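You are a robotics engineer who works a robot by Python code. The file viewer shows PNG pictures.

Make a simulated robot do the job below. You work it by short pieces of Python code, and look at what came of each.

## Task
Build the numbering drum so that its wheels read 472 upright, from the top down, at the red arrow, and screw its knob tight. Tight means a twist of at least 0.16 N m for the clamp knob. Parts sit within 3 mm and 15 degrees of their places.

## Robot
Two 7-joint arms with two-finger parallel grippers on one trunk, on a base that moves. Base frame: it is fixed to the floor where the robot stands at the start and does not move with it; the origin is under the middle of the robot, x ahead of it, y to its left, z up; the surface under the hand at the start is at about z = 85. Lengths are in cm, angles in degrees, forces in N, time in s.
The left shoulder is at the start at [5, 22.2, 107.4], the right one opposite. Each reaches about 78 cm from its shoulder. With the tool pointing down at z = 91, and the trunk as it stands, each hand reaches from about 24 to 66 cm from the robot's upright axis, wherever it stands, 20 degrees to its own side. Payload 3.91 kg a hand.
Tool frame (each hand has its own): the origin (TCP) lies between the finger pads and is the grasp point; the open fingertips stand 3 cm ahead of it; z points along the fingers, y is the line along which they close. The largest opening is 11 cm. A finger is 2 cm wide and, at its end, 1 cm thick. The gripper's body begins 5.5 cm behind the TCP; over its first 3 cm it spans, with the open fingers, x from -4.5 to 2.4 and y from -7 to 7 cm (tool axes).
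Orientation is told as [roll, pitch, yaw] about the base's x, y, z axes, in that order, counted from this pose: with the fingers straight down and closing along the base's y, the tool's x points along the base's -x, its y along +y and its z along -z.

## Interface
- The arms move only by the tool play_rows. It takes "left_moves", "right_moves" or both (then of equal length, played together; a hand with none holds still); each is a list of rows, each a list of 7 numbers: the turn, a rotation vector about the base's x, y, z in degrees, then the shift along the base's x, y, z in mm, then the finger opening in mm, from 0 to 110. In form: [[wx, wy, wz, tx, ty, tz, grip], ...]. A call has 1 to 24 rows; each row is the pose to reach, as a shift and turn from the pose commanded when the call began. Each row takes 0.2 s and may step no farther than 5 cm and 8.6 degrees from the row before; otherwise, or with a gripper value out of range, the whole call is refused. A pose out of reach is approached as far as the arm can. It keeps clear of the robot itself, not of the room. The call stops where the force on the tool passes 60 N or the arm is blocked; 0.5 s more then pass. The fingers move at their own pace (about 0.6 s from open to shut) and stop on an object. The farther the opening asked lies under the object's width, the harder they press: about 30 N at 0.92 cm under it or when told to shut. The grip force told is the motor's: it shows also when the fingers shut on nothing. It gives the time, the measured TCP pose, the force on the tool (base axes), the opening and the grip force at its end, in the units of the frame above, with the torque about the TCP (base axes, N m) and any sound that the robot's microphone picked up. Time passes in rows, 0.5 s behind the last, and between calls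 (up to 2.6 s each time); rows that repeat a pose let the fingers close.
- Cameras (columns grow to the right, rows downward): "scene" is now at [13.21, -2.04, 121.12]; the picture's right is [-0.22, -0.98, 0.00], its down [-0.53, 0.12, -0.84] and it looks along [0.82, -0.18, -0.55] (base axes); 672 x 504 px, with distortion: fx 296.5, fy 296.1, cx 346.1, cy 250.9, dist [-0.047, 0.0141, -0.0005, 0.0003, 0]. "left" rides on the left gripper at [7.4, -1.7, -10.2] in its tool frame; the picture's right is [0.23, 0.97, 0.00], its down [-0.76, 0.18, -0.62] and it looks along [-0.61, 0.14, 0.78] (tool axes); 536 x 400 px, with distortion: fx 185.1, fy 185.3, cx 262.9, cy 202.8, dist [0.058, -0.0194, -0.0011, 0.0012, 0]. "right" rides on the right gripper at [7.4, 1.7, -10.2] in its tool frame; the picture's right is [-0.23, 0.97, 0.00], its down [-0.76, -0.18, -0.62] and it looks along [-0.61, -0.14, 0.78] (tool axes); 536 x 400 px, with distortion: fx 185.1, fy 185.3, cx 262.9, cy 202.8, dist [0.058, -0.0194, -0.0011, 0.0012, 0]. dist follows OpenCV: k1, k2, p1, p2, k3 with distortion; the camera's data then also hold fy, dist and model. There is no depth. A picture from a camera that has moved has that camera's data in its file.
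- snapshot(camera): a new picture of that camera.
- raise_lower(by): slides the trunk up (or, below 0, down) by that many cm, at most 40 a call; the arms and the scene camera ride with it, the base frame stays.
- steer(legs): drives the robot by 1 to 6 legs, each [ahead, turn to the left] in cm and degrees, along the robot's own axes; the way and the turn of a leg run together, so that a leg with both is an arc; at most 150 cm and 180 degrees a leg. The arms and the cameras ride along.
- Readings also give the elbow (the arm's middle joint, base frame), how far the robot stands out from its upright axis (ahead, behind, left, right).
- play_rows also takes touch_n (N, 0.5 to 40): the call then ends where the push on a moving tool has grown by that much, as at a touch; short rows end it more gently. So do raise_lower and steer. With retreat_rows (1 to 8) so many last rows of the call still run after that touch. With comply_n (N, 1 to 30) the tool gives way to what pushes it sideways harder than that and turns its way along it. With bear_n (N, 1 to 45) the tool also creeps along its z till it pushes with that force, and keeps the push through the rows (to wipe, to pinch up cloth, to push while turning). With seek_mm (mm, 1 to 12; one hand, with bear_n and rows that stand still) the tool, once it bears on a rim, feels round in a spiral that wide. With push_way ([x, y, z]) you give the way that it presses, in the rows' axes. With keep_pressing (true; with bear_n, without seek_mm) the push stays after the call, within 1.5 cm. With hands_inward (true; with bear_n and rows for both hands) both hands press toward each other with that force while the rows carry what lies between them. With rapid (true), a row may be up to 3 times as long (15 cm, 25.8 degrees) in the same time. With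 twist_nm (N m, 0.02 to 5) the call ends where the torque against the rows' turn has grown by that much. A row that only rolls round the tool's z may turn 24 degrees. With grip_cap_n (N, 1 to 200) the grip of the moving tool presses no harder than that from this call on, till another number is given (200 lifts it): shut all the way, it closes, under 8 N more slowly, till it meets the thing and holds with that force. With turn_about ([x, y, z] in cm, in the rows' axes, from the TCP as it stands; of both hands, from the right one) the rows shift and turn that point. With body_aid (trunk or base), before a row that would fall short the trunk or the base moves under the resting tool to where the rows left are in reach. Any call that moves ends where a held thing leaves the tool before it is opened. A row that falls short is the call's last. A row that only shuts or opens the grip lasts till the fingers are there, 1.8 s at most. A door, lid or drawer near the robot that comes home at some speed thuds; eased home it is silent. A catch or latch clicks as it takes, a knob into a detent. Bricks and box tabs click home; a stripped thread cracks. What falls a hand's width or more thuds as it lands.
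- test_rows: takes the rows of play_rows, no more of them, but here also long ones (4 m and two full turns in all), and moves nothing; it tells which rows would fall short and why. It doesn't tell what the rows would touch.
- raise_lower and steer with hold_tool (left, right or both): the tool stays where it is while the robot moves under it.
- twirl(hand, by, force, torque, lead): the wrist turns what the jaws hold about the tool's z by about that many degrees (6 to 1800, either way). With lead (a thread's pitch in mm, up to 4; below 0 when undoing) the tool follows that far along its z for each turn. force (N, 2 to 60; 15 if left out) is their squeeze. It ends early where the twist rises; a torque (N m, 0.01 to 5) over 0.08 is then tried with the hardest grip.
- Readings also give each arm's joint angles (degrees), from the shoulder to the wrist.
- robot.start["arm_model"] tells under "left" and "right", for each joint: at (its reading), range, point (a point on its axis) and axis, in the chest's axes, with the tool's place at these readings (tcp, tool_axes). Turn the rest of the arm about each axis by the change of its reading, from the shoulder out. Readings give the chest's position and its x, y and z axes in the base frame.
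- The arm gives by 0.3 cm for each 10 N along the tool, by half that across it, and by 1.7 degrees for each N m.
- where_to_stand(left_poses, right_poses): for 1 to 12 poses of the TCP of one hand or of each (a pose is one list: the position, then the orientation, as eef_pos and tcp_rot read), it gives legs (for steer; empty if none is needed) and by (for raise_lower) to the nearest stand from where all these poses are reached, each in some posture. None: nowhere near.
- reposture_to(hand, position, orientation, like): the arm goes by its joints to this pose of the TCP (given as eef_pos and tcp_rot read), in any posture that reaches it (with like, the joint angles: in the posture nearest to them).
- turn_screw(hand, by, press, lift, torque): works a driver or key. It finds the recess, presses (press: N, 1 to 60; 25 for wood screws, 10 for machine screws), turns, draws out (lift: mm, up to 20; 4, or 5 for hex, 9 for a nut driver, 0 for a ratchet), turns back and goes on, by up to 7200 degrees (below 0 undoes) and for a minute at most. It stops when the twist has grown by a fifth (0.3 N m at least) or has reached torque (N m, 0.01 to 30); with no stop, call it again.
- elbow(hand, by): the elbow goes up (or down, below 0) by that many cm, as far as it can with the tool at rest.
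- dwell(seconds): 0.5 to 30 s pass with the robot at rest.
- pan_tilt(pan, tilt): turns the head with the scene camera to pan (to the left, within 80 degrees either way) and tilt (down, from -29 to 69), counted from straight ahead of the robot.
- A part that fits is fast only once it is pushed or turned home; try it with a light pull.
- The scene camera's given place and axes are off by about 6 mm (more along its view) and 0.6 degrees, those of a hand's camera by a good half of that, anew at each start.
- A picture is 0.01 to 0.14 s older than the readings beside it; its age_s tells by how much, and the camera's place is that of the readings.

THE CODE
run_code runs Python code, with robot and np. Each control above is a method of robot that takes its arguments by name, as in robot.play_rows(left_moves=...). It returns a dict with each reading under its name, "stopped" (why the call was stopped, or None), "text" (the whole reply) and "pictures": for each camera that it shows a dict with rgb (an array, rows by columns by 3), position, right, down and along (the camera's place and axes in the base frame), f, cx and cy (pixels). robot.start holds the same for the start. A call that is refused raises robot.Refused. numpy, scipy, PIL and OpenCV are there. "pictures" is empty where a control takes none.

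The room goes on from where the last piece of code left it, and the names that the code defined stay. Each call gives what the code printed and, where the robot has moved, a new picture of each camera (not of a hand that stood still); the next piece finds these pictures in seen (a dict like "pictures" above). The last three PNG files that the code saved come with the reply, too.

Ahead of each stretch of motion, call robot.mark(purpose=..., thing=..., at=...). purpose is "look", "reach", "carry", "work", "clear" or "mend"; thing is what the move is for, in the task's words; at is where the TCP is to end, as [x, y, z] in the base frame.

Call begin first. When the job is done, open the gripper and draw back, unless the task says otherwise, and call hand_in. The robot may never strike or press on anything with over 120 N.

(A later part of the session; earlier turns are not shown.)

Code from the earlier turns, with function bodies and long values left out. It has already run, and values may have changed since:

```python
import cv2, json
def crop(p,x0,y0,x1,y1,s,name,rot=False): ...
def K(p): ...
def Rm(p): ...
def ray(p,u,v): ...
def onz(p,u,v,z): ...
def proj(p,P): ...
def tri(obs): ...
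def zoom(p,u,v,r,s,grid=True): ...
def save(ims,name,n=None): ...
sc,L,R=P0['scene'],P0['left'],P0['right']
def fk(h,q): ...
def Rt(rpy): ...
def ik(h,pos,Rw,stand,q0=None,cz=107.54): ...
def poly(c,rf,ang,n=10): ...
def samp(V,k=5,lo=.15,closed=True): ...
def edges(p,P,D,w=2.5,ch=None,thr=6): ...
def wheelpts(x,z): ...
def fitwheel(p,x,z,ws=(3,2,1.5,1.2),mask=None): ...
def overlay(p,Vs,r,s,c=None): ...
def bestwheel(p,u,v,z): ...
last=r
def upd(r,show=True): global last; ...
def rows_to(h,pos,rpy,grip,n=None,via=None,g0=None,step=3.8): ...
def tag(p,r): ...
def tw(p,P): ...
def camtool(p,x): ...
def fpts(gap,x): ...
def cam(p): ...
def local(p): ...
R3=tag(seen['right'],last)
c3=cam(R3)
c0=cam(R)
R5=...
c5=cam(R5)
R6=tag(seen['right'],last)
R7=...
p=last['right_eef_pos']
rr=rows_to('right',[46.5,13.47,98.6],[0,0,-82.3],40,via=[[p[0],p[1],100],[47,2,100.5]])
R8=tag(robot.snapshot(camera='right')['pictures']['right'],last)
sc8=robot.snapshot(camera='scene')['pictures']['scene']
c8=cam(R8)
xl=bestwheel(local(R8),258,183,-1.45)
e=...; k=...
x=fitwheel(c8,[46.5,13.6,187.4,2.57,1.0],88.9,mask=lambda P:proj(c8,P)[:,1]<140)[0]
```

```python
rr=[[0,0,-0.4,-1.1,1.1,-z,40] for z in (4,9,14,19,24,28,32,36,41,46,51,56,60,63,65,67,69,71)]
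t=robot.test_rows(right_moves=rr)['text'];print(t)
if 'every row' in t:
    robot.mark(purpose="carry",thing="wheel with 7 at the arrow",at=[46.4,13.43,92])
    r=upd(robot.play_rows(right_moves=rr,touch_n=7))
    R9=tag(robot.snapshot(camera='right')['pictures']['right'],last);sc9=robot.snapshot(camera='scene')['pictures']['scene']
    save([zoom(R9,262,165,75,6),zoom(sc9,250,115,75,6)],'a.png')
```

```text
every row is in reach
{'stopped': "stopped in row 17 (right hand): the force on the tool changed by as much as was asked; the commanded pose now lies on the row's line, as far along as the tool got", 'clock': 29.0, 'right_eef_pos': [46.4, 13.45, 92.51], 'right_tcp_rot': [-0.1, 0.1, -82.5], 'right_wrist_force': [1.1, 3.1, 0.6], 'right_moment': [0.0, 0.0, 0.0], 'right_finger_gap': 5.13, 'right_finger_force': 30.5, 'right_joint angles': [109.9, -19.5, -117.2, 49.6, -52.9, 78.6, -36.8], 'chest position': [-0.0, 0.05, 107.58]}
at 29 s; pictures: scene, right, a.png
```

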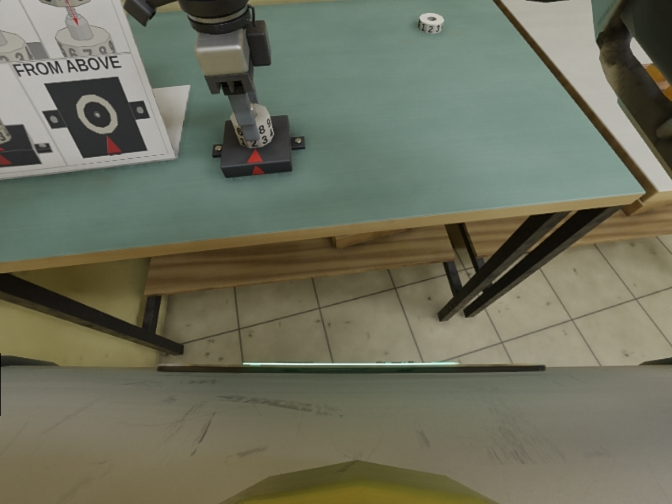

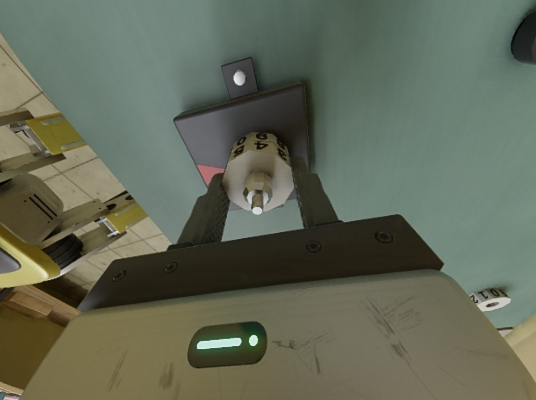

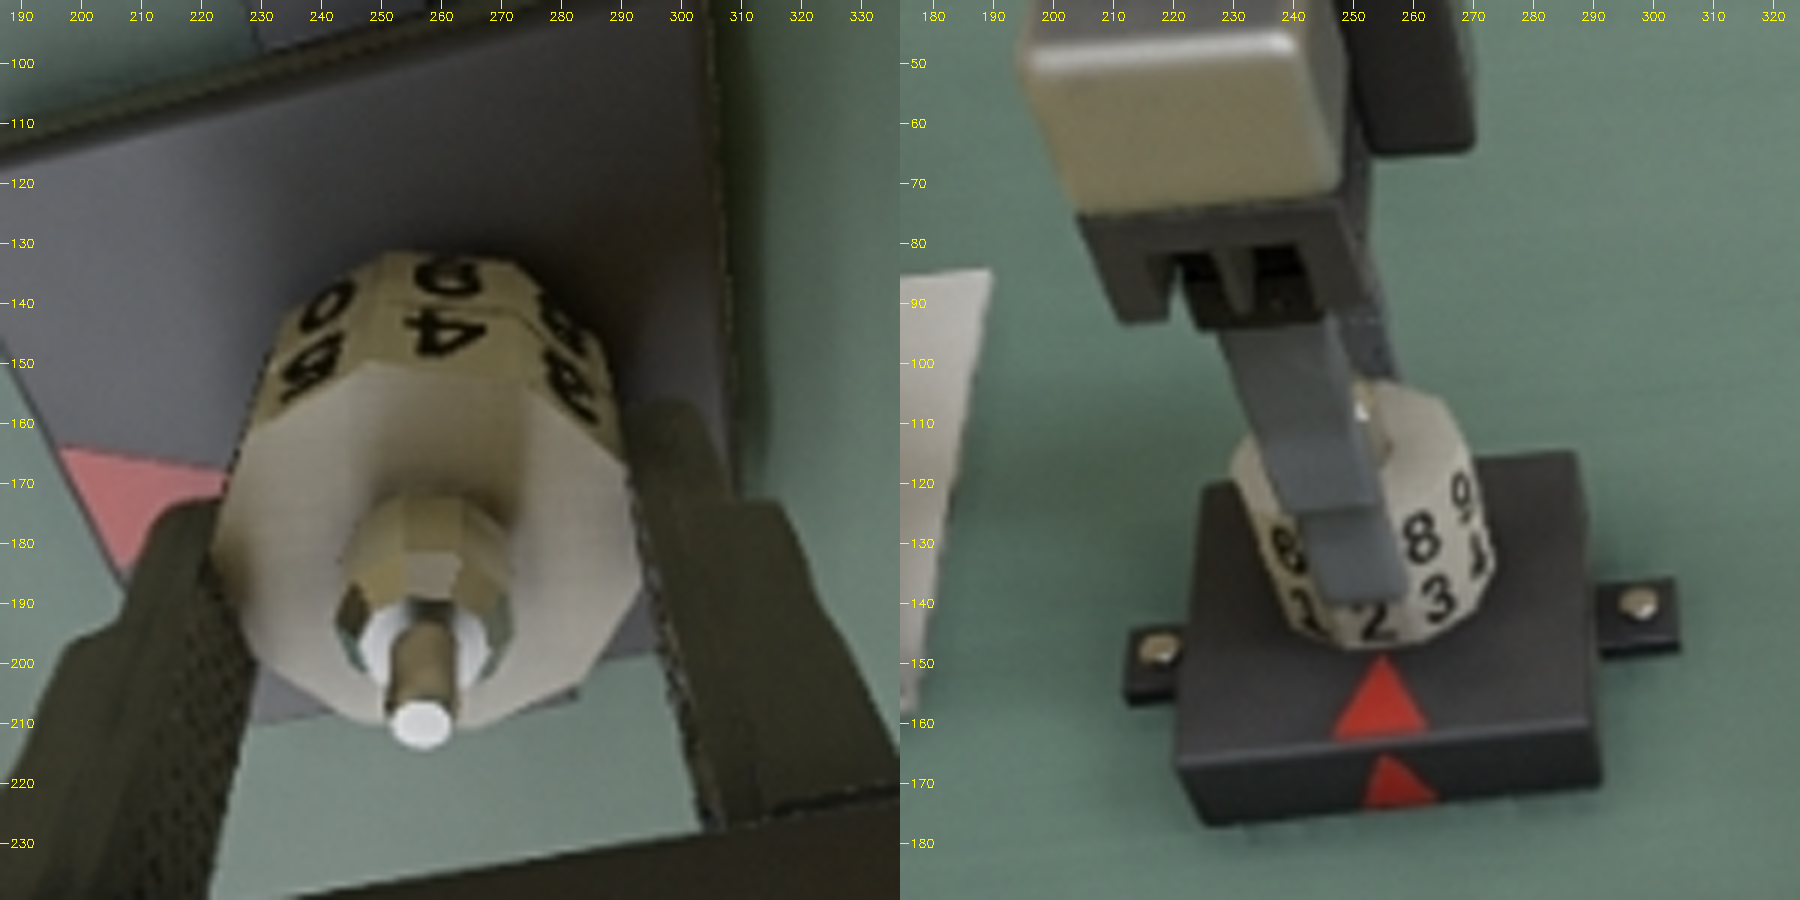

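```python
c9=cam(R9)
print('hip corner',tri([(c8,79,247),(c9,61,268)]))
print('foot',onz(c8,155,170,3),onz(c8,168,194,3))
save([zoom(R3,82,272,25,8),zoom(R5,44,316,25,8),zoom(R8,461,270,25,8),zoom(R9,493,299,25,8),zoom(R8,477,34,40,5),zoom(R7,497,288,25,8),zoom(R6,462,257,25,8),zoom(sc9,432,22,25,8)],'a.png',4)
for st in [(12,0,25),(13,0,30),(14,2,25),(14,3,30),(15,3,25),(13,3.5,30)]:
    print(st)
    for n,h,p,o in [('C','right',[83.5,-18,88.3],[0,0,10]),('C','right',[83.5,-18,94],[0,0,10]),('S','right',[46.4,13.6,98],[0,0,-46]),('K','right',[66.3,20,88.3],[0,0,20])]:
        print(' ',n,h,*ik(h,p,Rt(o),st,last['right_joint angles']))
```

```text
hip corner (array([ -8.14, -17.32,  74.51]), [array([-0.4, -0.2]), array([0.5, 0.2])])
foot [-25.96 -30.29   3.  ] [-25.6  -48.99   3.  ]
(12, 0, 25)
  C right [  90.   42.  -90.   34.  -90.   89. -172.] 0.36 [ 55. -25. 107.]
  C right [  96.   41.  -92.   34.  -90.   95. -172.] 0.52 [ 55. -25. 110.]
  S right [ 128.   16. -114.  105.  -56.   72.  -33.] 0.0 [ 50. -14. 125.]
  K right [ 100.    2. -117.   46.  -64.   79. -136.] 0.0 [ 52.  -5. 112.]
(13, 0, 30)
  C right [  92.   55.  -95.   48.  -87.   88. -167.] 0.01 [ 56. -28. 108.]
  C right [  99.   54.  -96.   47.  -87.   95. -167.] 0.01 [ 56. -27. 110.]
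  S right [ 131.   21. -116.  111.  -56.   71.  -29.] 0.0 [ 52. -13. 125.]
  K right [ 103.   12. -118.   60.  -65.   76. -128.] 0.0 [ 56.  -6. 113.]
(14, 2, 25)
  C right [  91.   49.  -94.   45.  -88.   89. -169.] 0.01 [ 56. -26. 108.]
  C right [  98.   48.  -94.   44.  -88.   95. -170.] 0.01 [ 56. -26. 110.]
  S right [ 130.   19. -113.  112.  -56.   71.  -30.] 0.0 [ 52. -14. 125.]
  K right [ 103.    8. -117.   60.  -66.   76. -129.] 0.0 [ 55.  -6. 113.]
(14, 3, 30)
  C right [  92.   60.  -95.   53.  -87.   88. -168.] 0.01 [ 56. -27. 108.]
  C right [ 100.   60.  -96.   51.  -88.   95. -168.] 0.01 [ 56. -27. 110.]
  S right [ 133.   26. -116.  118.  -57.   70.  -26.] 0.0 [ 53. -13. 126.]
  K right [ 106.   19. -119.   71.  -67.   74. -125.] 0.0 [ 58.  -7. 115.]
(15, 3, 25)
  C right [  92.   53.  -94.   51.  -87.   88. -167.] 0.01 [ 56. -27. 108.]
  C right [  98.   52.  -94.   49.  -88.   95. -168.] 0.01 [ 56. -27. 110.]
  S right [ 131.   20. -113.  115.  -56.   70.  -28.] 0.0 [ 52. -13. 126.]
  K right [ 105.   11. -117.   66.  -67.   75. -126.] 0.0 [ 57.  -6. 114.]
(13, 3.5, 30)
  C right [  91.   58.  -94.   47.  -88.   89. -171.] 0.01 [ 56. -26. 108.]
  C right [  99.   57.  -96.   46.  -88.   95. -172.] 0.01 [ 56. -25. 110.]
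  S right [ 133.   27. -117.  118.  -57.   71.  -28.] 0.0 [ 52. -13. 125.]
  K right [ 106.   19. -119.   70.  -67.   74. -126.] 0.0 [ 57.  -6. 114.]
at 29 s; pictures: a.png
```

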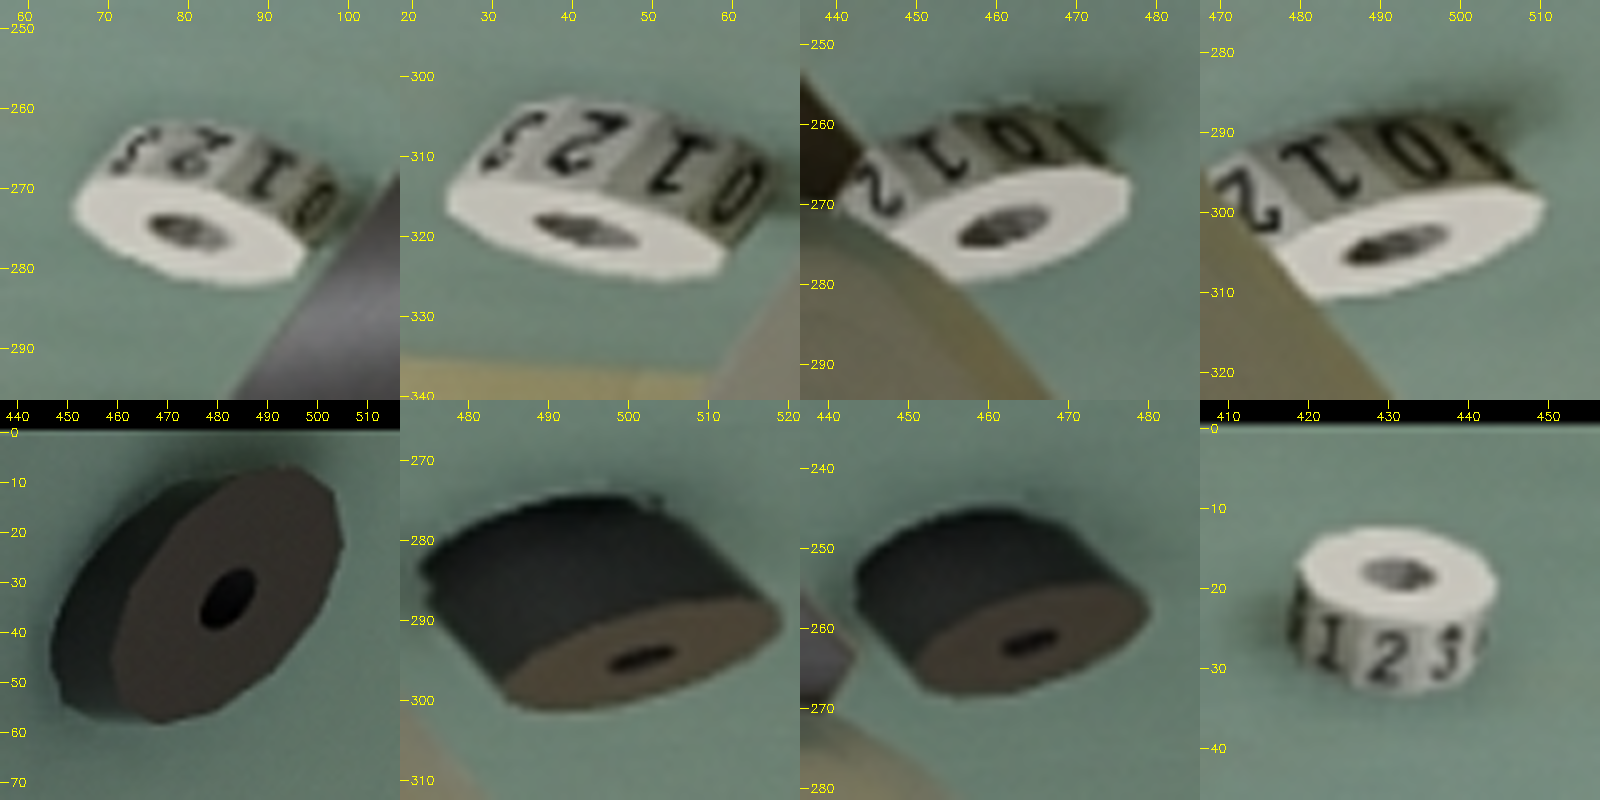

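```python
print('C',tri([(c3,80,275.6),(c5,41.9,319.4),(c8,461,272.8),(c9,492,304),(sc,348.3,210.3)]))
print('K',tri([(c8,482.3,33.3),(cam(R7),501.6,294.7),(cam(R6),465.2,261.8),(c0,458.6,169.1)]))
for c,u,v in [(c3,80,275.6),(c5,41.9,319.4)]:
    q=onz(c,u,v,86.7);print(fitwheel(c,[q[0],q[1],174,2.57,1],86.7,ws=(2,1.5,1.2)))
a=cv2.resize(R8['rgb'][70:400,0:180],None,fx=4,fy=4,interpolation=cv2.INTER_CUBIC);b=cv2.resize(R9['rgb'][70:400,0:180],None,fx=4,fy=4,interpolation=cv2.INTER_CUBIC)
for im,c in ((a,c8),(b,c9)):
    for z,col in ((85,(255,0,0)),(60,(0,255,0)),(0,(0,128,255))):
        t=np.radians(np.arange(-90,91,10));q=(proj(c,np.c_[15*np.cos(t),15*np.sin(t),t*0+z])-[0,70])*4
        cv2.polylines(im,[q.astype(np.int32)],False,col,1);cv2.circle(im,tuple(map(int,q[9])),4,col)
save([a,b],'a.png')
```

```text
C (array([ 84.31, -18.41,  86.83]), [array([ 1.1, -0.2]), array([ 0.4, -0.3]), array([-0.3,  0.2]), array([-1.4, -0.6]), array([ 0.1, -1.1])])
K (array([66.52, 20.2 , 86.8 ]), [array([ 1.9, -0.3]), array([0.1, 0.9]), array([-2.5, -0.5]), array([ 1.2, -1. ])])
(array([ 84.7 , -18.77, 172.46,   2.63,   0.9 ]), np.float64(0.23422967982843698), np.int64(78))
(array([ 84.98, -18.86, 171.31,   2.61,   0.97]), np.float64(0.1396944702340695), np.int64(75))
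at 29 s; pictures: a.png
```

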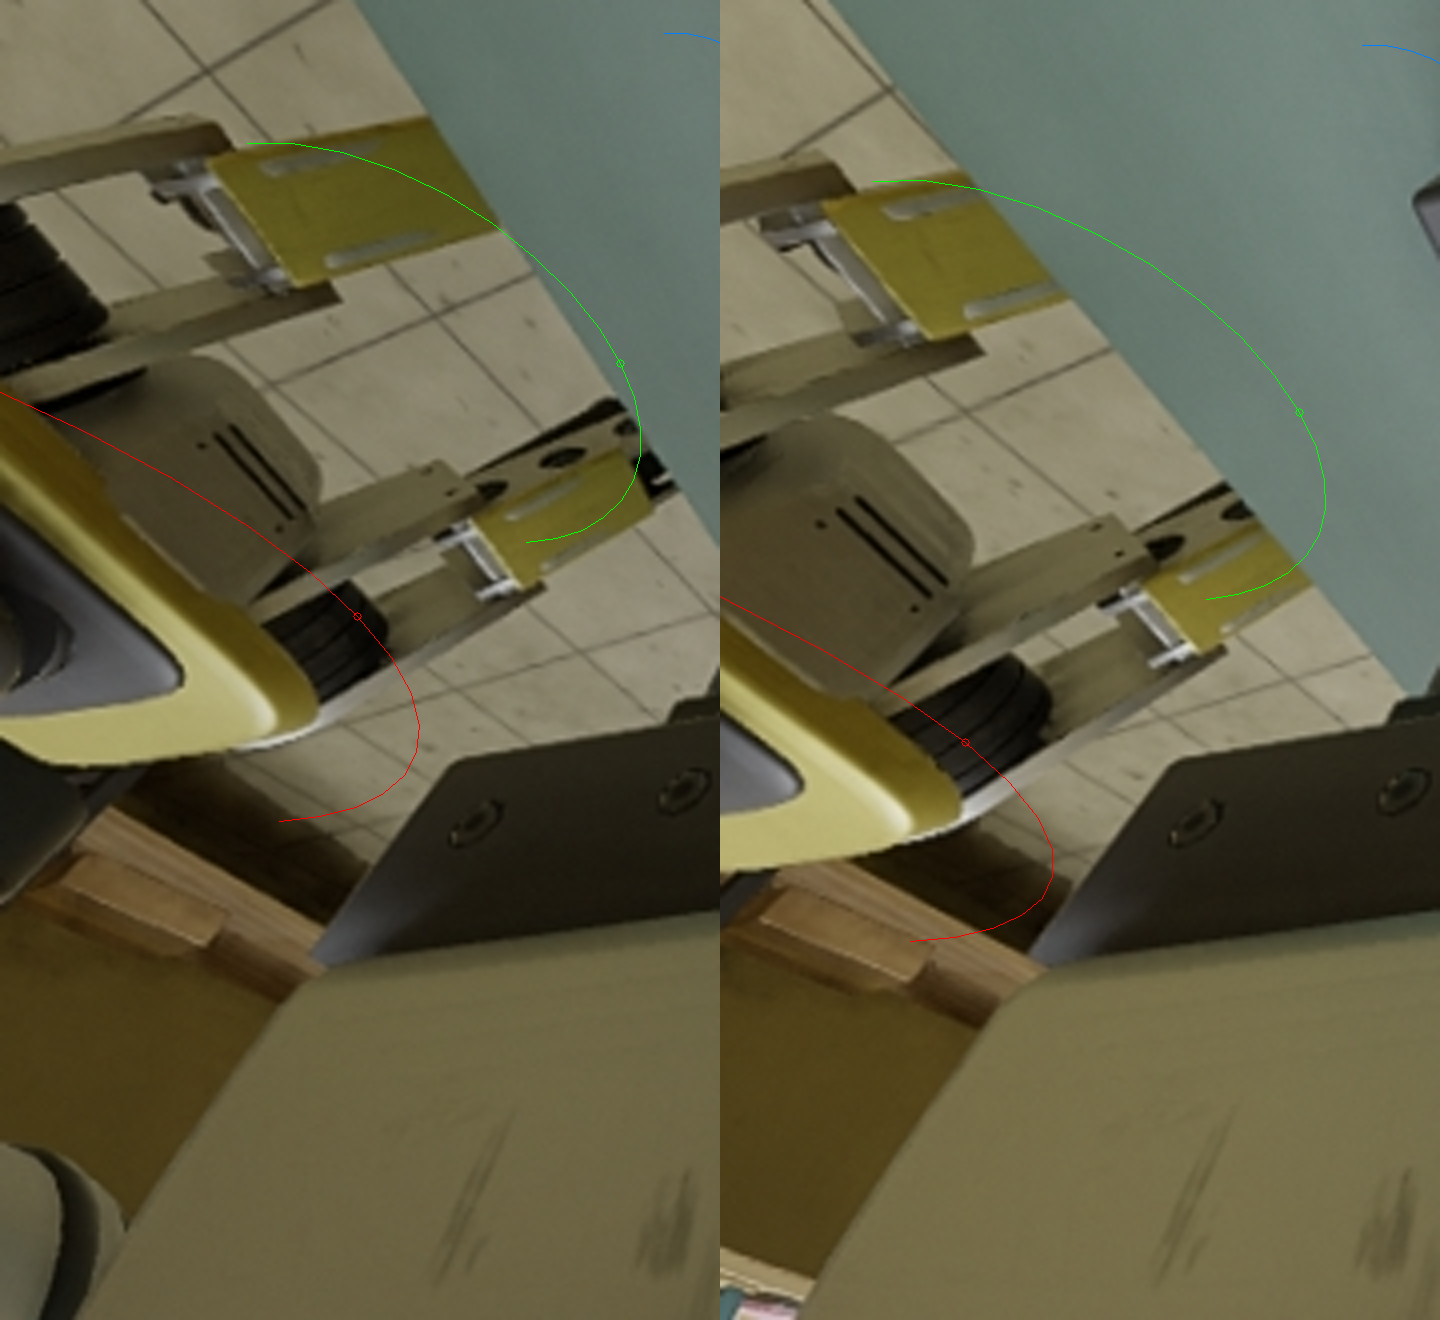

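```python
for n,a,b in [('lp1',(210,158),(822,203)),('lp2',(296,287),(930,340)),('rp1',(472,515),(1142,582)),('rp2',(522,590),(1200,656)),('v1',(203,445),(821,524)),('v2',(280,528),(915,609)),('rth',(545,582),(1227,647)),('grey',(184,683),(803,790)),('yel',(276,722),(912,828)),('motor',(388,635),(1052,705))]:
    print(n,tri([(c8,a[0]/4-.4,a[1]/4+69.6),(c9,(b[0]-720)/4-.4,b[1]/4+69.6)]))
print('table edge',[onz(c8,u,v,85) for u,v in [(89,70),(179,211)]],[onz(c9,u,v,85) for u,v in [(21,70),(171,243)]])
```

```text
lp1 (array([ 2.67, 15.22, 65.29]), [array([0.1, 0.1]), array([-0.1, -0.1])])
lp2 (array([ 1.15,  8.13, 64.24]), [array([0.1, 0.1]), array([-0.1, -0.1])])
rp1 (array([ 3.63, -7.68, 66.15]), [array([0.5, 0.3]), array([-0.6, -0.3])])
rp2 (array([  2.51, -15.38,  65.48]), [array([0.3, 0.1]), array([-0.3, -0.1])])
v1 (array([-0.88,  2.81, 73.07]), [array([0.2, 0.2]), array([-0.3, -0.2])])
v2 (array([-1.15, -3.07, 72.9 ]), [array([0.2, 0.1]), array([-0.2, -0.1])])
rth (array([  3.97, -15.38,  64.74]), [array([0.4, 0.2]), array([-0.5, -0.2])])
grey (array([-3.29, -7.45, 80.91]), [array([0.1, 0.1]), array([-0.1, -0.1])])
yel (array([ -1.19, -11.46,  80.65]), [array([0.4, 0.1]), array([-0.4, -0.1])])
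motor (array([ -8.18, -17.35,  67.37]), [array([-0., -0.]), array([0.1, 0. ])])
table edge [array([29.62, 20.88, 85.  ]), array([31.49,  1.55, 85.  ])] [array([29.07, 21.66, 85.  ]), array([32.14,  1.01, 85.  ])]
at 29 s; pictures: none, as the robot has not moved
```

```python
rel=[[0,0,0,0,0.4,-1.5,40],[0,0,0,0,0.4,-1.5,72]]
p=last['right_eef_pos']
via=[[p[0],p[1],100],[p[0],p[1],101.5]]
rr=rows_to('right',[52,3,101],[0,0,-45],72,via=via);print(np.round(rr))
t=robot.test_rows(right_moves=rel+rr)['text'];print(t)
if 'every row' in t:
    robot.mark(purpose="clear",thing="wheel with 7 at the arrow",at=[52,3,101])
    r=upd(robot.play_rows(right_moves=rel+rr))
    sc10=robot.snapshot(camera='scene')['pictures']['scene'];save([zoom(sc10,252,130,55,8)],'a.png')
    if r['stopped'] is None:
        robot.mark(purpose="reach",thing="far wheel for the digit 4",at=[52,3,101])
        r=upd(robot.steer(legs=[[17,25]],hold_tool='right'));print(r['text'])
```

```text
[[  -0.   -0.    3.    0.   -0.   15.   72.]
 [  -0.   -0.    8.    1.   -1.   41.   72.]
 [  -0.   -0.   15.    6.  -11.   71.   72.]
 [  -0.   -0.   22.   21.  -40.   84.   72.]
 [  -0.   -0.   29.   37.  -68.   86.   72.]
 [  -0.   -0.   34.   49.  -91.   85.   72.]
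 [  -0.   -0.   37.   56. -104.   85.   72.]]
every row is in reach
{'stopped': None, 'clock': 31.4, 'right_eef_pos': [52.07, 2.75, 101.11], 'right_tcp_rot': [0.2, 0.0, -44.9], 'right_wrist_force': [-0.3, 0.8, -1.2], 'right_moment': [-0.02, 0.01, 0.0], 'right_finger_gap': 7.22, 'right_finger_force': 0.0, 'right_joint angles': [114.0, -4.0, -109.7, 50.3, -58.3, 89.9, -85.1], 'chest position': [-0.0, 0.02, 107.59]}
{'stopped': None, 'clock': 35.8, 'right_eef_pos': [51.85, 3.05, 100.99], 'right_tcp_rot': [0.0, -0.3, -45.1], 'right_wrist_force': [0.7, 0.1, 1.1], 'right_moment': [0.01, -0.03, -0.03], 'right_finger_gap': 7.22, 'right_finger_force': 0.0, 'right_joint angles': [140.3, 44.2, -118.6, 125.4, -56.4, 79.5, -40.8], 'chest position': [16.17, 3.67, 107.37]}
clock: 35.8
left_eef_pos: [28.55, 45.26, 115.94]
left_tcp_rot: [-0.3, -0.1, 43.8]
left_wrist_force: [-0.2, -0.1, -0.9]
left_moment: [-0.03, 0.01, -0.01]
left_finger_gap: 11.01
left_finger_force: 0.1
left_joint angles: [168.9, 64.2, -127.1, 107.4, -49.5, 115.5, -119.5]
left_elbow: [3.64, 51.19, 121.32]
right_eef_pos: [51.85, 3.05, 100.99]
right_tcp_rot: [0.0, -0.3, -45.1]
right_wrist_force: [0.7, 0.1, 1.1]
right_moment: [0.01, -0.03, -0.03]
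right_finger_gap: 7.22
right_finger_force: 0.0
right_joint angles: [140.3, 44.2, -118.6, 125.4, -56.4, 79.5, -40.8]
right_elbow: [52.16, -25.37, 124.21]
trunk travel left (down, up): [-31.7, 16.6]
robot x, y, heading: [16.18, 3.68, 25.2]
stands out: [38.0, 29.3, 55.4, 48.6]
chest position: [16.17, 3.67, 107.37]
chest axes: [[0.9047, 0.4261, 0.0], [-0.4261, 0.9047, 0.0], [0.0, 0.0, 1.0]]
head pan, tilt: [-0.1, 62.0]
at 36 s; pictures: scene, right, left, a.png
```

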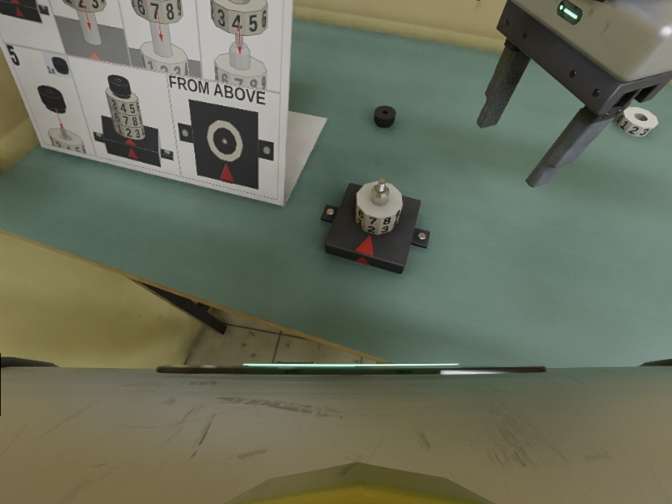

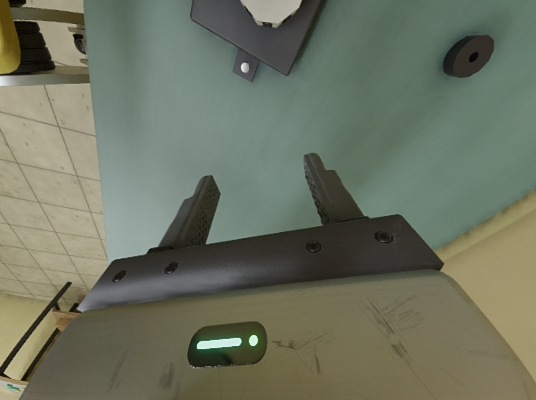

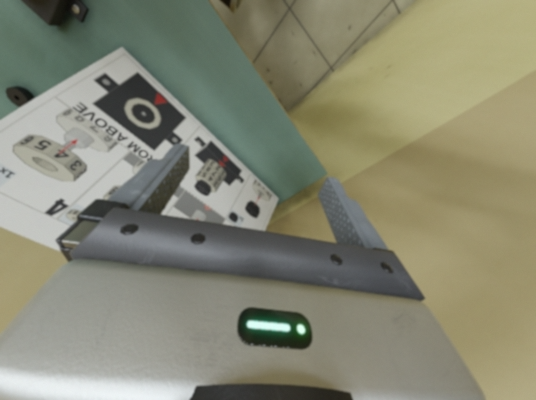

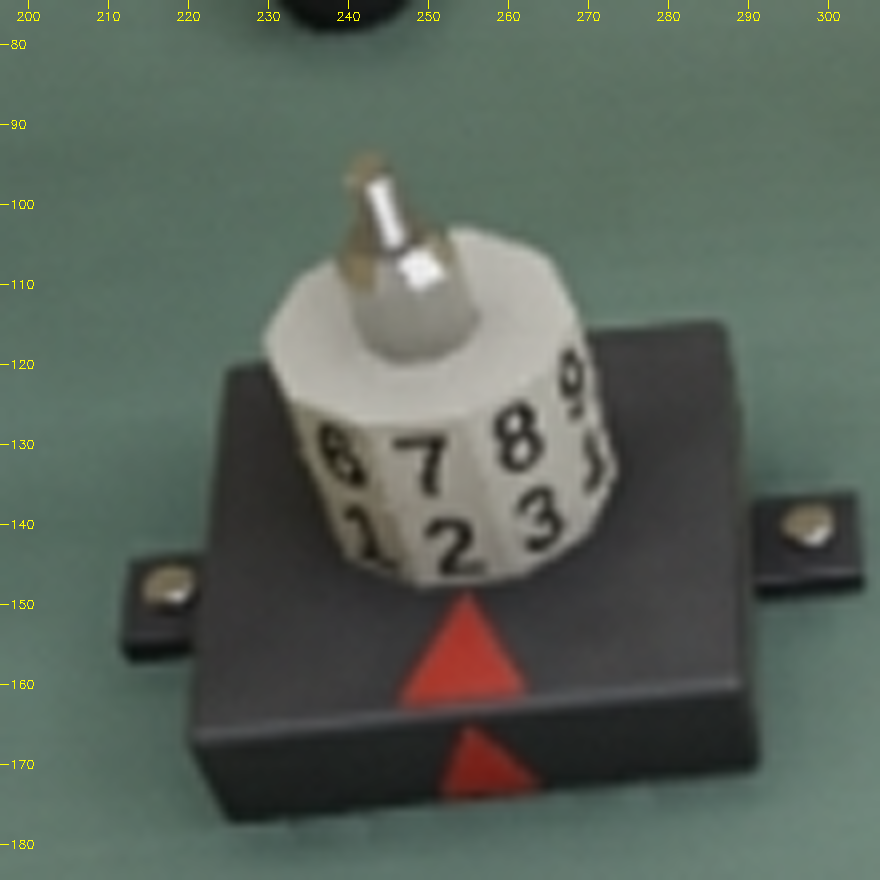

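```python
R10=tag(seen['right'],last);sc11=seen['scene']
rr=rows_to('right',[84.3,-18.4,93],[0,0,-26],72,via=[[78,-14,100]])
t=robot.test_rows(right_moves=rr+[rr[-1][:5]+[rr[-1][5]-48,72]])['text'];print(t)
if 'every row' in t:
    robot.mark(purpose="reach",thing="far wheel for the digit 4",at=[84.3,-18.4,93])
    r=upd(robot.play_rows(right_moves=rr))
    R11=tag(robot.snapshot(camera='right')['pictures']['right'],last)
    save([zoom(R11,260,155,50,8)],'a.png')
```

```text
every row is in reach
{'stopped': None, 'clock': 39.3, 'right_eef_pos': [84.32, -18.34, 93.15], 'right_tcp_rot': [0.2, 0.0, -26.0], 'right_wrist_force': [0.5, -0.4, 0.0], 'right_moment': [0.0, 0.03, 0.01], 'right_finger_gap': 7.22, 'right_finger_force': 0.1, 'right_joint angles': [110.2, 52.5, -121.0, 51.7, -71.2, 86.2, -133.5], 'chest position': [16.17, 3.68, 107.39]}
at 39 s; pictures: scene, right, a.png
```

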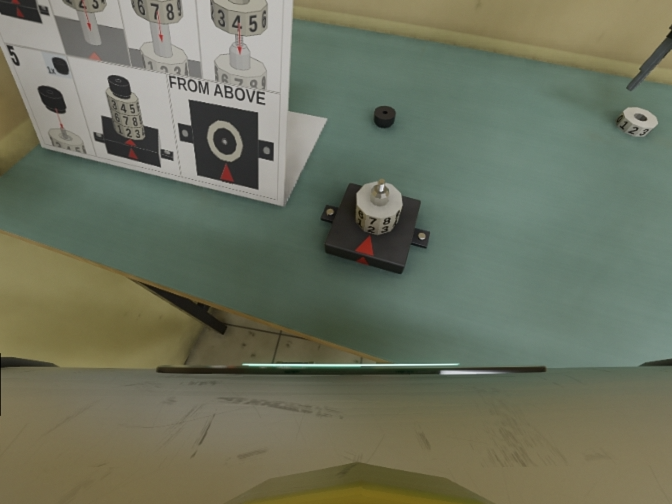

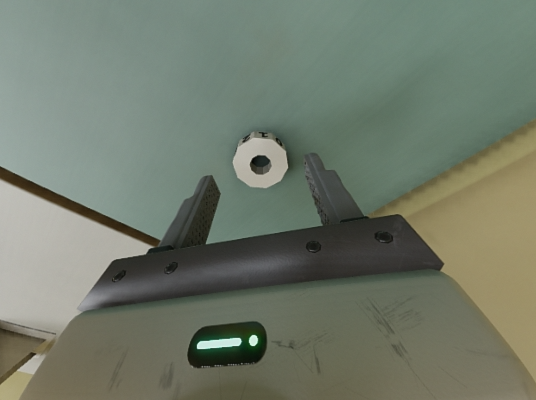

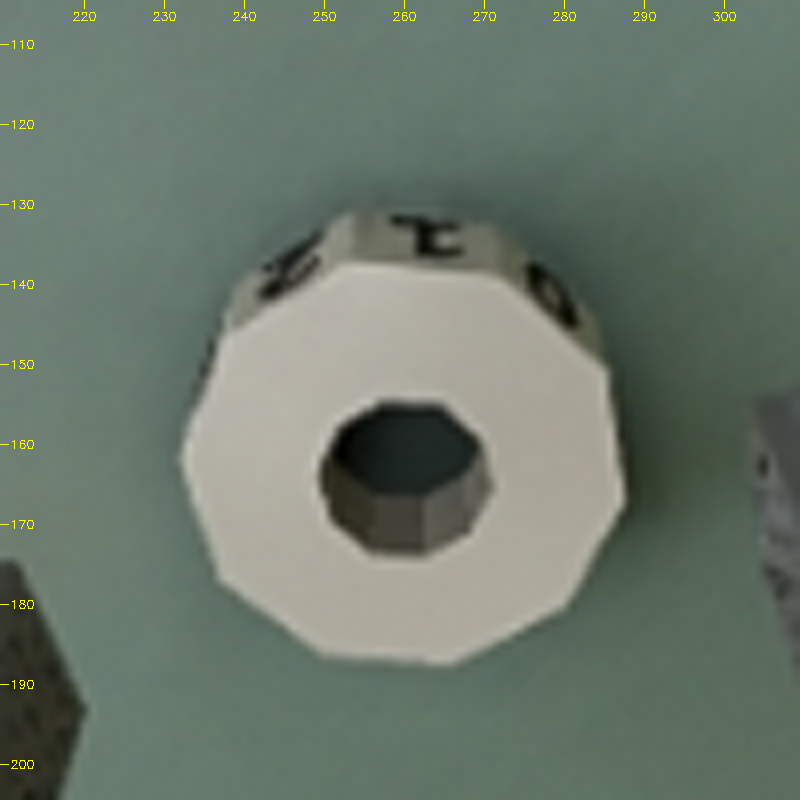

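```python
x,e,k=bestwheel(cam(R11),260.3,164.3,86.8);print(x,e,k)
if e<.35 and np.hypot(x[0]-84.6,x[1]+18.4)<1 and abs(x[3]-2.58)<.08:
    yaw=(x[2]-136+18)%36-18-26
    robot.mark(purpose="reach",thing="far wheel for the digit 4",at=[x[0],x[1],88.4])
    rr=rows_to('right',[x[0],x[1],88.4],[0,0,yaw],66,n=4,g0=72)
    rr+=[rr[-1][:6]+[66],rr[-1][:6]+[40]]
    t=robot.test_rows(right_moves=rr)['text'];print(t)
    if 'every row' in t:
        r=upd(robot.play_rows(right_moves=rr))
        R12=tag(robot.snapshot(camera='right')['pictures']['right'],last);print(bestwheel(local(R12),258,183,-1.65))
        rr=rows_to('right',[46.4,13.6,98.8],[0,0,-82.5],40,via=[[x[0]-1,x[1],99],[62,0,100.5]]);print(np.round(rr))
        print(robot.test_rows(right_moves=rr)['text'])
```

```text
[ 84.97 -18.73 135.44   2.6    1.02] 0.14089998530507017 78
every row is in reach
{'stopped': None, 'clock': 40.9, 'right_eef_pos': [85.09, -18.95, 88.27], 'right_tcp_rot': [0.1, 0.0, -26.6], 'right_wrist_force': [-0.3, 0.8, 0.2], 'right_moment': [-0.03, 0.03, 0.0], 'right_finger_gap': 5.13, 'right_finger_force': 30.1, 'right_joint angles': [103.3, 51.7, -120.2, 48.7, -70.5, 80.9, -135.0], 'chest position': [16.18, 3.68, 107.39]}
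(array([  0.01,  -0.02, 160.99,   2.61,   1.03]), np.float64(0.19821295088918497), np.int64(78))
[[  -0.    0.   -1.   -2.    1.   11.   40.]
 [  -0.    0.   -3.   -7.    4.   25.   40.]
 [  -0.    0.   -5.  -18.   12.   42.   40.]
 [  -0.    0.   -7.  -33.   24.   57.   40.]
 [  -0.    0.  -10.  -52.   40.   70.   40.]
 [  -0.    0.  -13.  -75.   58.   80.   40.]
 [  -0.    0.  -17.  -99.   79.   89.   40.]
 [  -0.    0.  -20. -125.  101.   96.   40.]
 [  -0.    0.  -24. -153.  124.  102.   40.]
 [  -0.    0.  -28. -181.  148.  106.   40.]
 [  -0.    0.  -32. -208.  171.  109.   40.]
 [  -0.    0.  -35. -236.  195.  110.   40.]
 [  -0.    0.  -39. -262.  218.  111.   40.]
 [  -0.    0.  -42. -288.  239.  111.   40.]
 [  -0.    0.  -46. -311.  260.  111.   40.]
 [  -0.    0.  -48. -332.  278.  110.   40.]
 [  -0.    0.  -51. -351.  294.  109.   40.]
 [  -0.    0.  -53. -367.  308.  107.   40.]
 [  -0.    0.  -55. -379.  318.  106.   40.]
 [  -0.    0.  -56. -387.  326.  105.   40.]]
every row is in reach
at 41 s; pictures: scene, right
```

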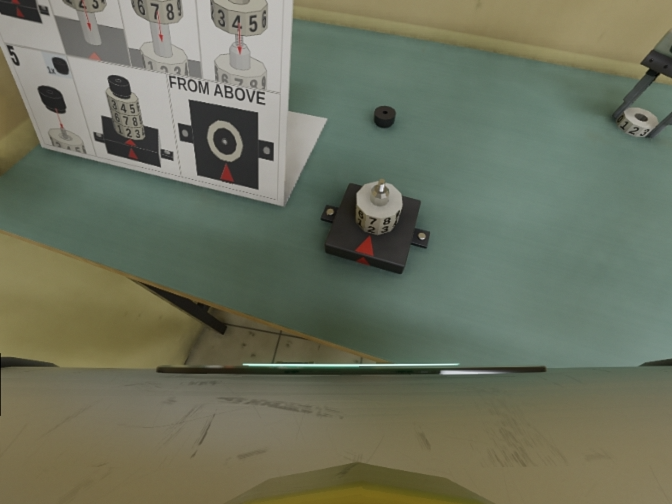

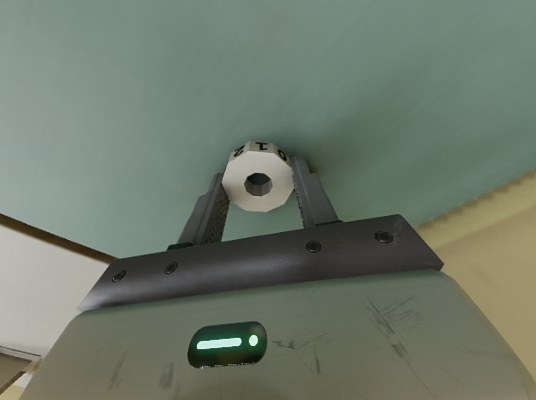

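```python
robot.mark(purpose="carry",thing="wheel with 4 at the arrow",at=[46.4,13.6,98.8])
r=upd(robot.play_rows(right_moves=rr))
R13=tag(robot.snapshot(camera='right')['pictures']['right'],last);sc13=robot.snapshot(camera='scene')['pictures']['scene']
c13=cam(R13)
xl=bestwheel(local(R13),258,184,-1.45);print(xl)
print('wheel',tw(R13,[-xl[0][0],xl[0][1],2.3]))
print('screw',onz(c13,244.3,69,85.6))
save([zoom(R13,262,135,75,6),zoom(sc13,380,195,75,6)],'a.png')
```

```text
{'stopped': None, 'clock': 45.3, 'right_eef_pos': [46.2, 13.49, 98.82], 'right_tcp_rot': [-0.4, 0.3, -82.6], 'right_wrist_force': [0.0, 0.5, -0.9], 'right_moment': [0.0, 0.02, -0.02], 'right_finger_gap': 5.13, 'right_finger_force': 29.5, 'right_joint angles': [134.2, 20.3, -112.6, 117.6, -53.4, 69.2, 9.7], 'chest position': [16.17, 3.68, 107.4]}
(array([ -0.12,  -0.  , 162.28,   2.56,   1.01]), np.float64(0.23235132590416635), np.int64(68))
wheel [46.17 13.62 96.52]
screw [45.24 19.92 85.6 ]
at 45 s; pictures: scene, right, a.png
```

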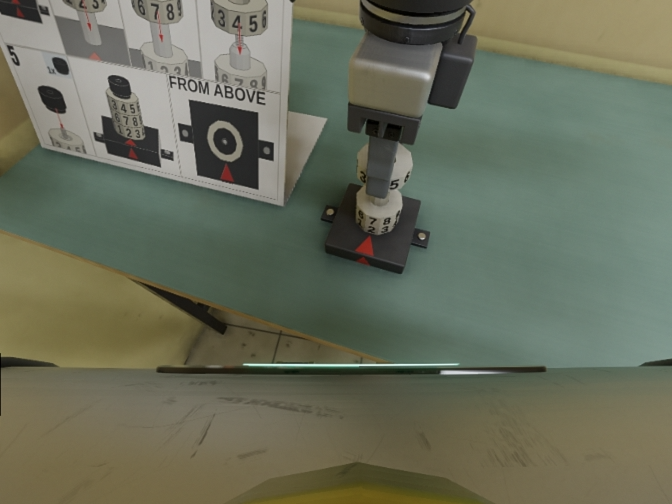

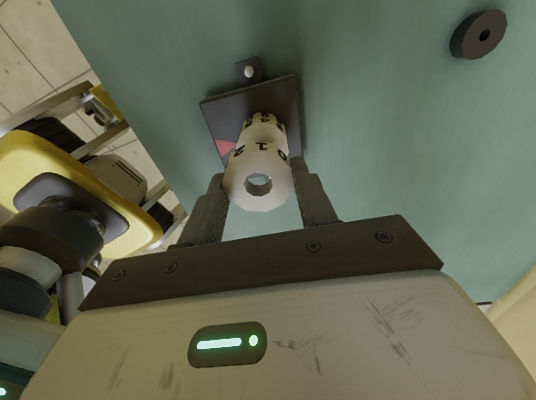

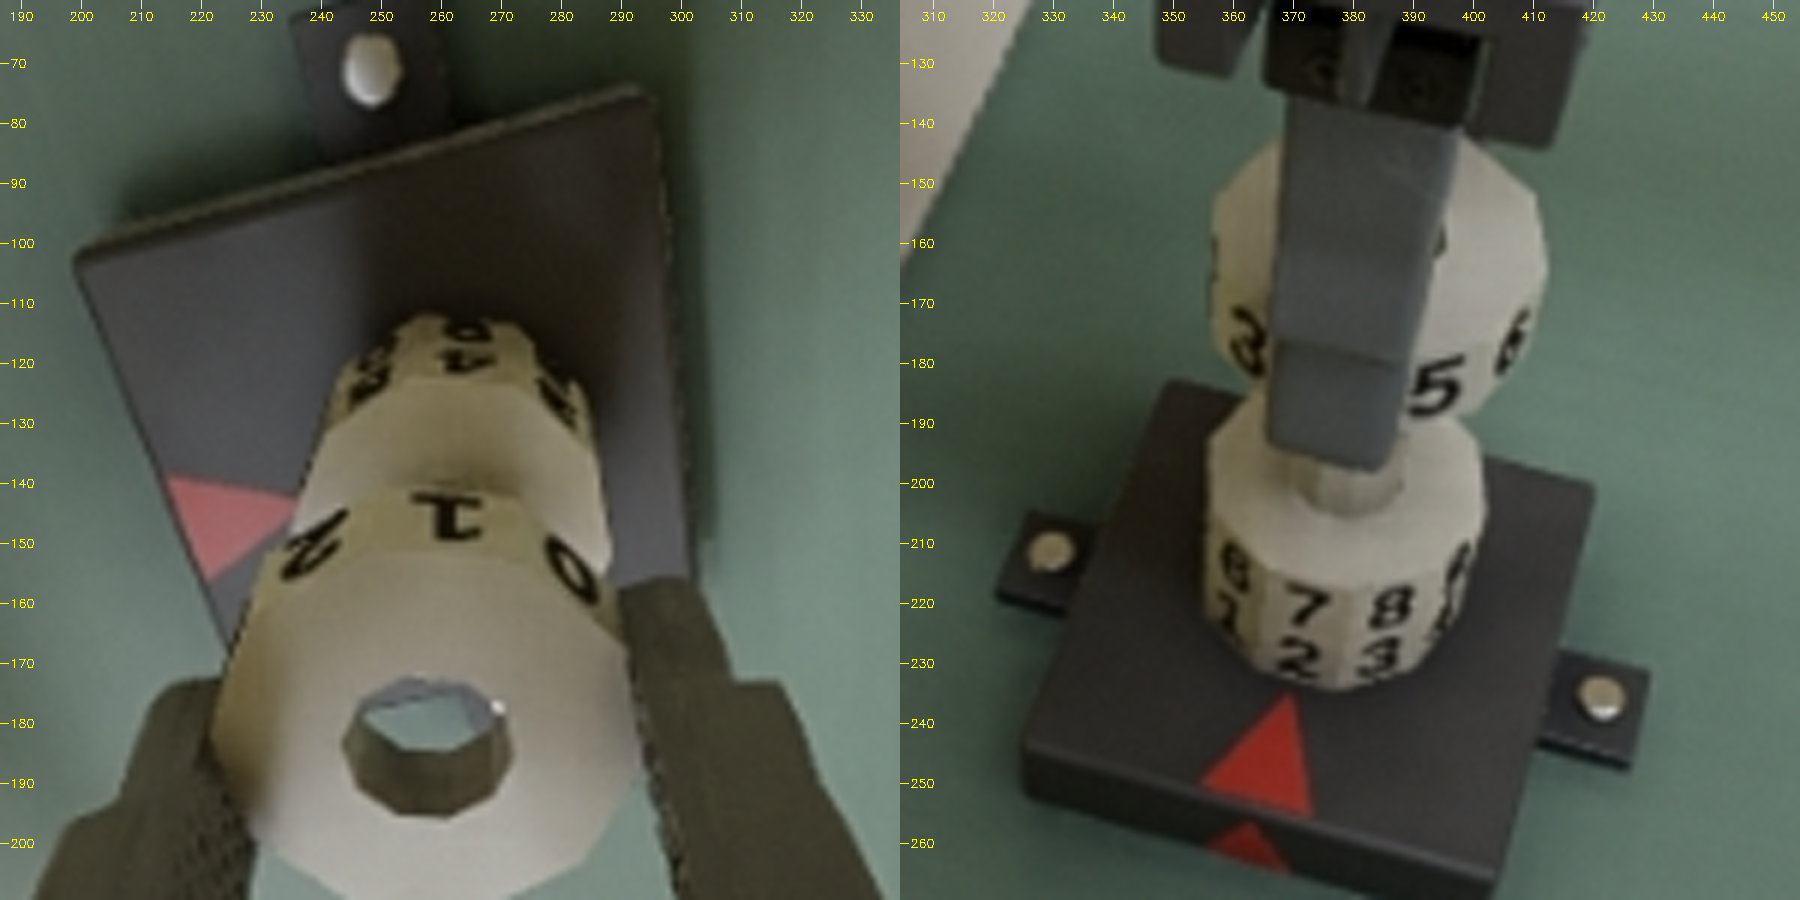

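```python
for n,a,b,z in [('screw',(244,68.7),(248.3,71),85.6),('arr1',(209.3,136.8),(213.6,138.2),87.25),('arr2',(217.3,155.2),(221.3,156.3),87.25),('cor',(193.3,100.5),(198.3,102.3),87.2)]:
    print(n,onz(c8,*a,z),onz(c13,*b,z))
for z in (90.6,90.8,91):
    print(z,fitwheel(c13,[46.5,13.6,187.4,2.57,1.0],z,mask=lambda P:(proj(c13,P)[:,1]<145)&(np.hypot(P[:,0]-46.5,P[:,1]-13.6)>2)))
```

```text
screw [45.52 19.73 85.6 ] [45.61 19.72 85.6 ]
arr1 [40.69 14.02 87.25] [40.76 14.03 87.25]
arr2 [41.05 11.75 87.25] [41.11 11.77 87.25]
cor [40.08 17.7  87.2 ] [40.18 17.74 87.2 ]
90.6 (array([ 46.41,  13.55, 184.95,   2.57,   1.  ]), np.float64(0.44569706882516963), np.int64(22))
90.8 (array([ 46.43,  13.63, 191.29,   2.55,   1.  ]), np.float64(0.3289474425600525), np.int64(20))
91 (array([ 46.44,  13.67, 187.88,   2.54,   1.  ]), np.float64(0.3367752186720099), np.int64(18))
at 45 s; pictures: none, as the robot has not moved
```

```python
rr=[[0.2,-0.2,0,2.9,0.6,-z,40] for z in (3,8,13,18,23,27,31,35,39,42,45,47,49,51,53,55)]
t=robot.test_rows(right_moves=rr)['text'];print(t)
if 'every row' in t:
    robot.mark(purpose="carry",thing="wheel with 4 at the arrow",at=[46.5,13.55,94])
    r=upd(robot.play_rows(right_moves=rr,touch_n=7))
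    R14=tag(robot.snapshot(camera='right')['pictures']['right'],last);sc14=robot.snapshot(camera='scene')['pictures']['scene']
    save([zoom(R14,262,165,75,6),zoom(sc14,380,205,75,6)],'a.png')
```

```text
every row is in reach
{'stopped': "stopped in row 10 (right hand): the force on the tool changed by as much as was asked; the commanded pose now lies on the row's line, as far along as the tool got", 'clock': 47.8, 'right_eef_pos': [46.44, 13.73, 95.33], 'right_tcp_rot': [-0.5, -0.1, -82.3], 'right_wrist_force': [-0.7, -2.7, -0.9], 'right_moment': [-0.07, 0.04, -0.01], 'right_finger_gap': 5.13, 'right_finger_force': 30.3, 'right_joint angles': [130.5, 18.7, -115.6, 118.8, -58.1, 65.3, 11.6], 'chest position': [16.17, 3.65, 107.4]}
at 48 s; pictures: scene, right, a.png
```

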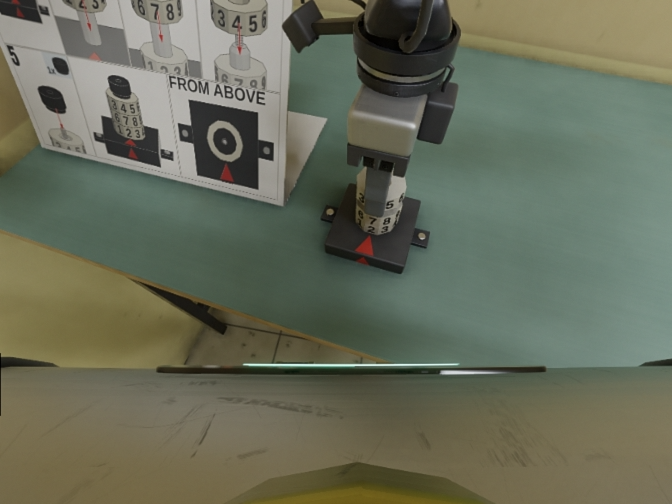

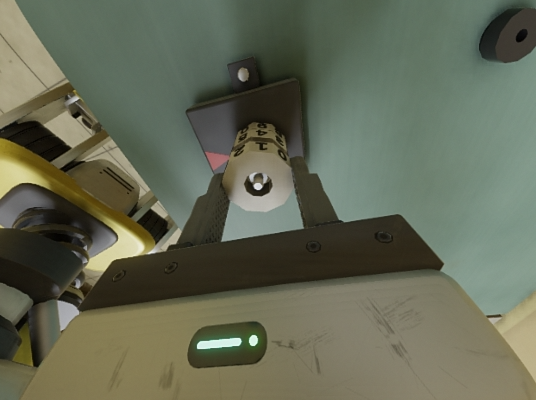

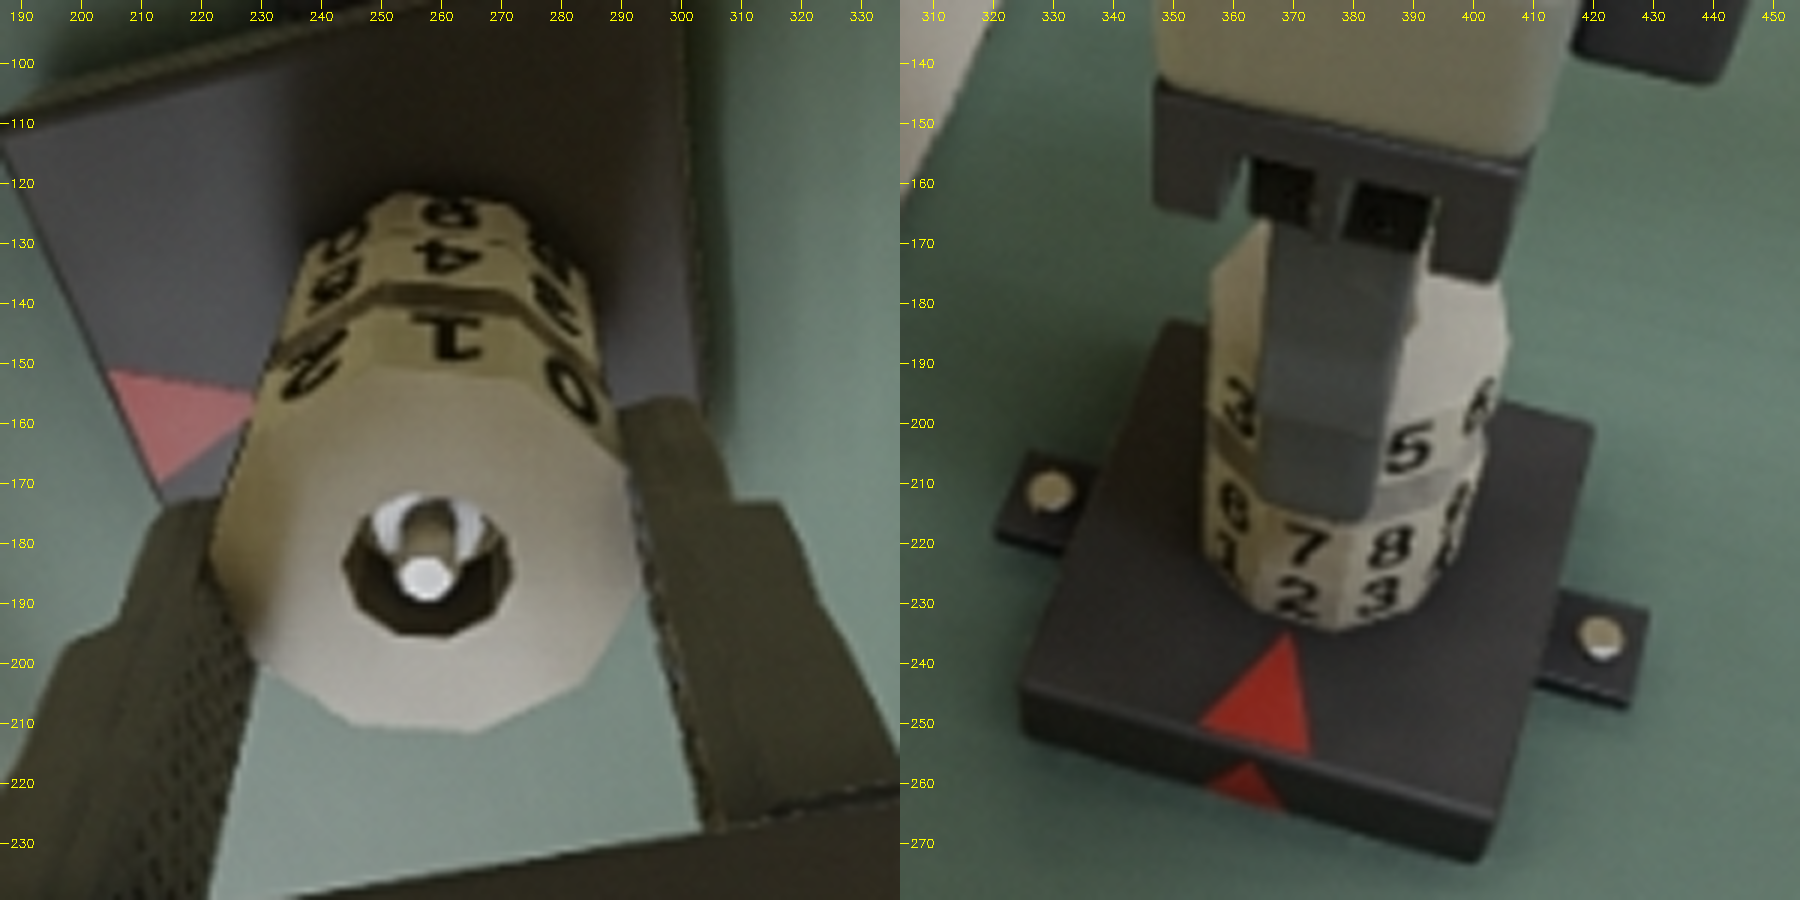

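```python
rr=[[0.2,0,-0.2,-0.2,-1.3,-z,40] for z in (0.5,3,6,9,11,13,15,17,19)]
robot.mark(purpose="carry",thing="wheel with 4 at the arrow",at=[46.42,13.6,94])
r=upd(robot.play_rows(right_moves=rr,touch_n=9))
R15=tag(robot.snapshot(camera='right')['pictures']['right'],last);sc15=robot.snapshot(camera='scene')['pictures']['scene']
save([zoom(R15,262,165,60,7),zoom(sc15,380,205,60,7)],'a.png')
```

```text
{'stopped': "stopped in row 8 (right hand): the force on the tool changed by as much as was asked; the commanded pose now lies on the row's line, as far along as the tool got", 'clock': 49.9, 'right_eef_pos': [46.4, 13.56, 94.25], 'right_tcp_rot': [-0.2, 0.5, -82.5], 'right_wrist_force': [-1.0, -0.8, 0.7], 'right_moment': [-0.04, -0.01, -0.02], 'right_finger_gap': 5.13, 'right_finger_force': 30.0, 'right_joint angles': [129.6, 18.6, -116.7, 120.0, -60.4, 63.2, 12.9], 'chest position': [16.17, 3.67, 107.4]}
at 50 s; pictures: scene, right, a.png
```

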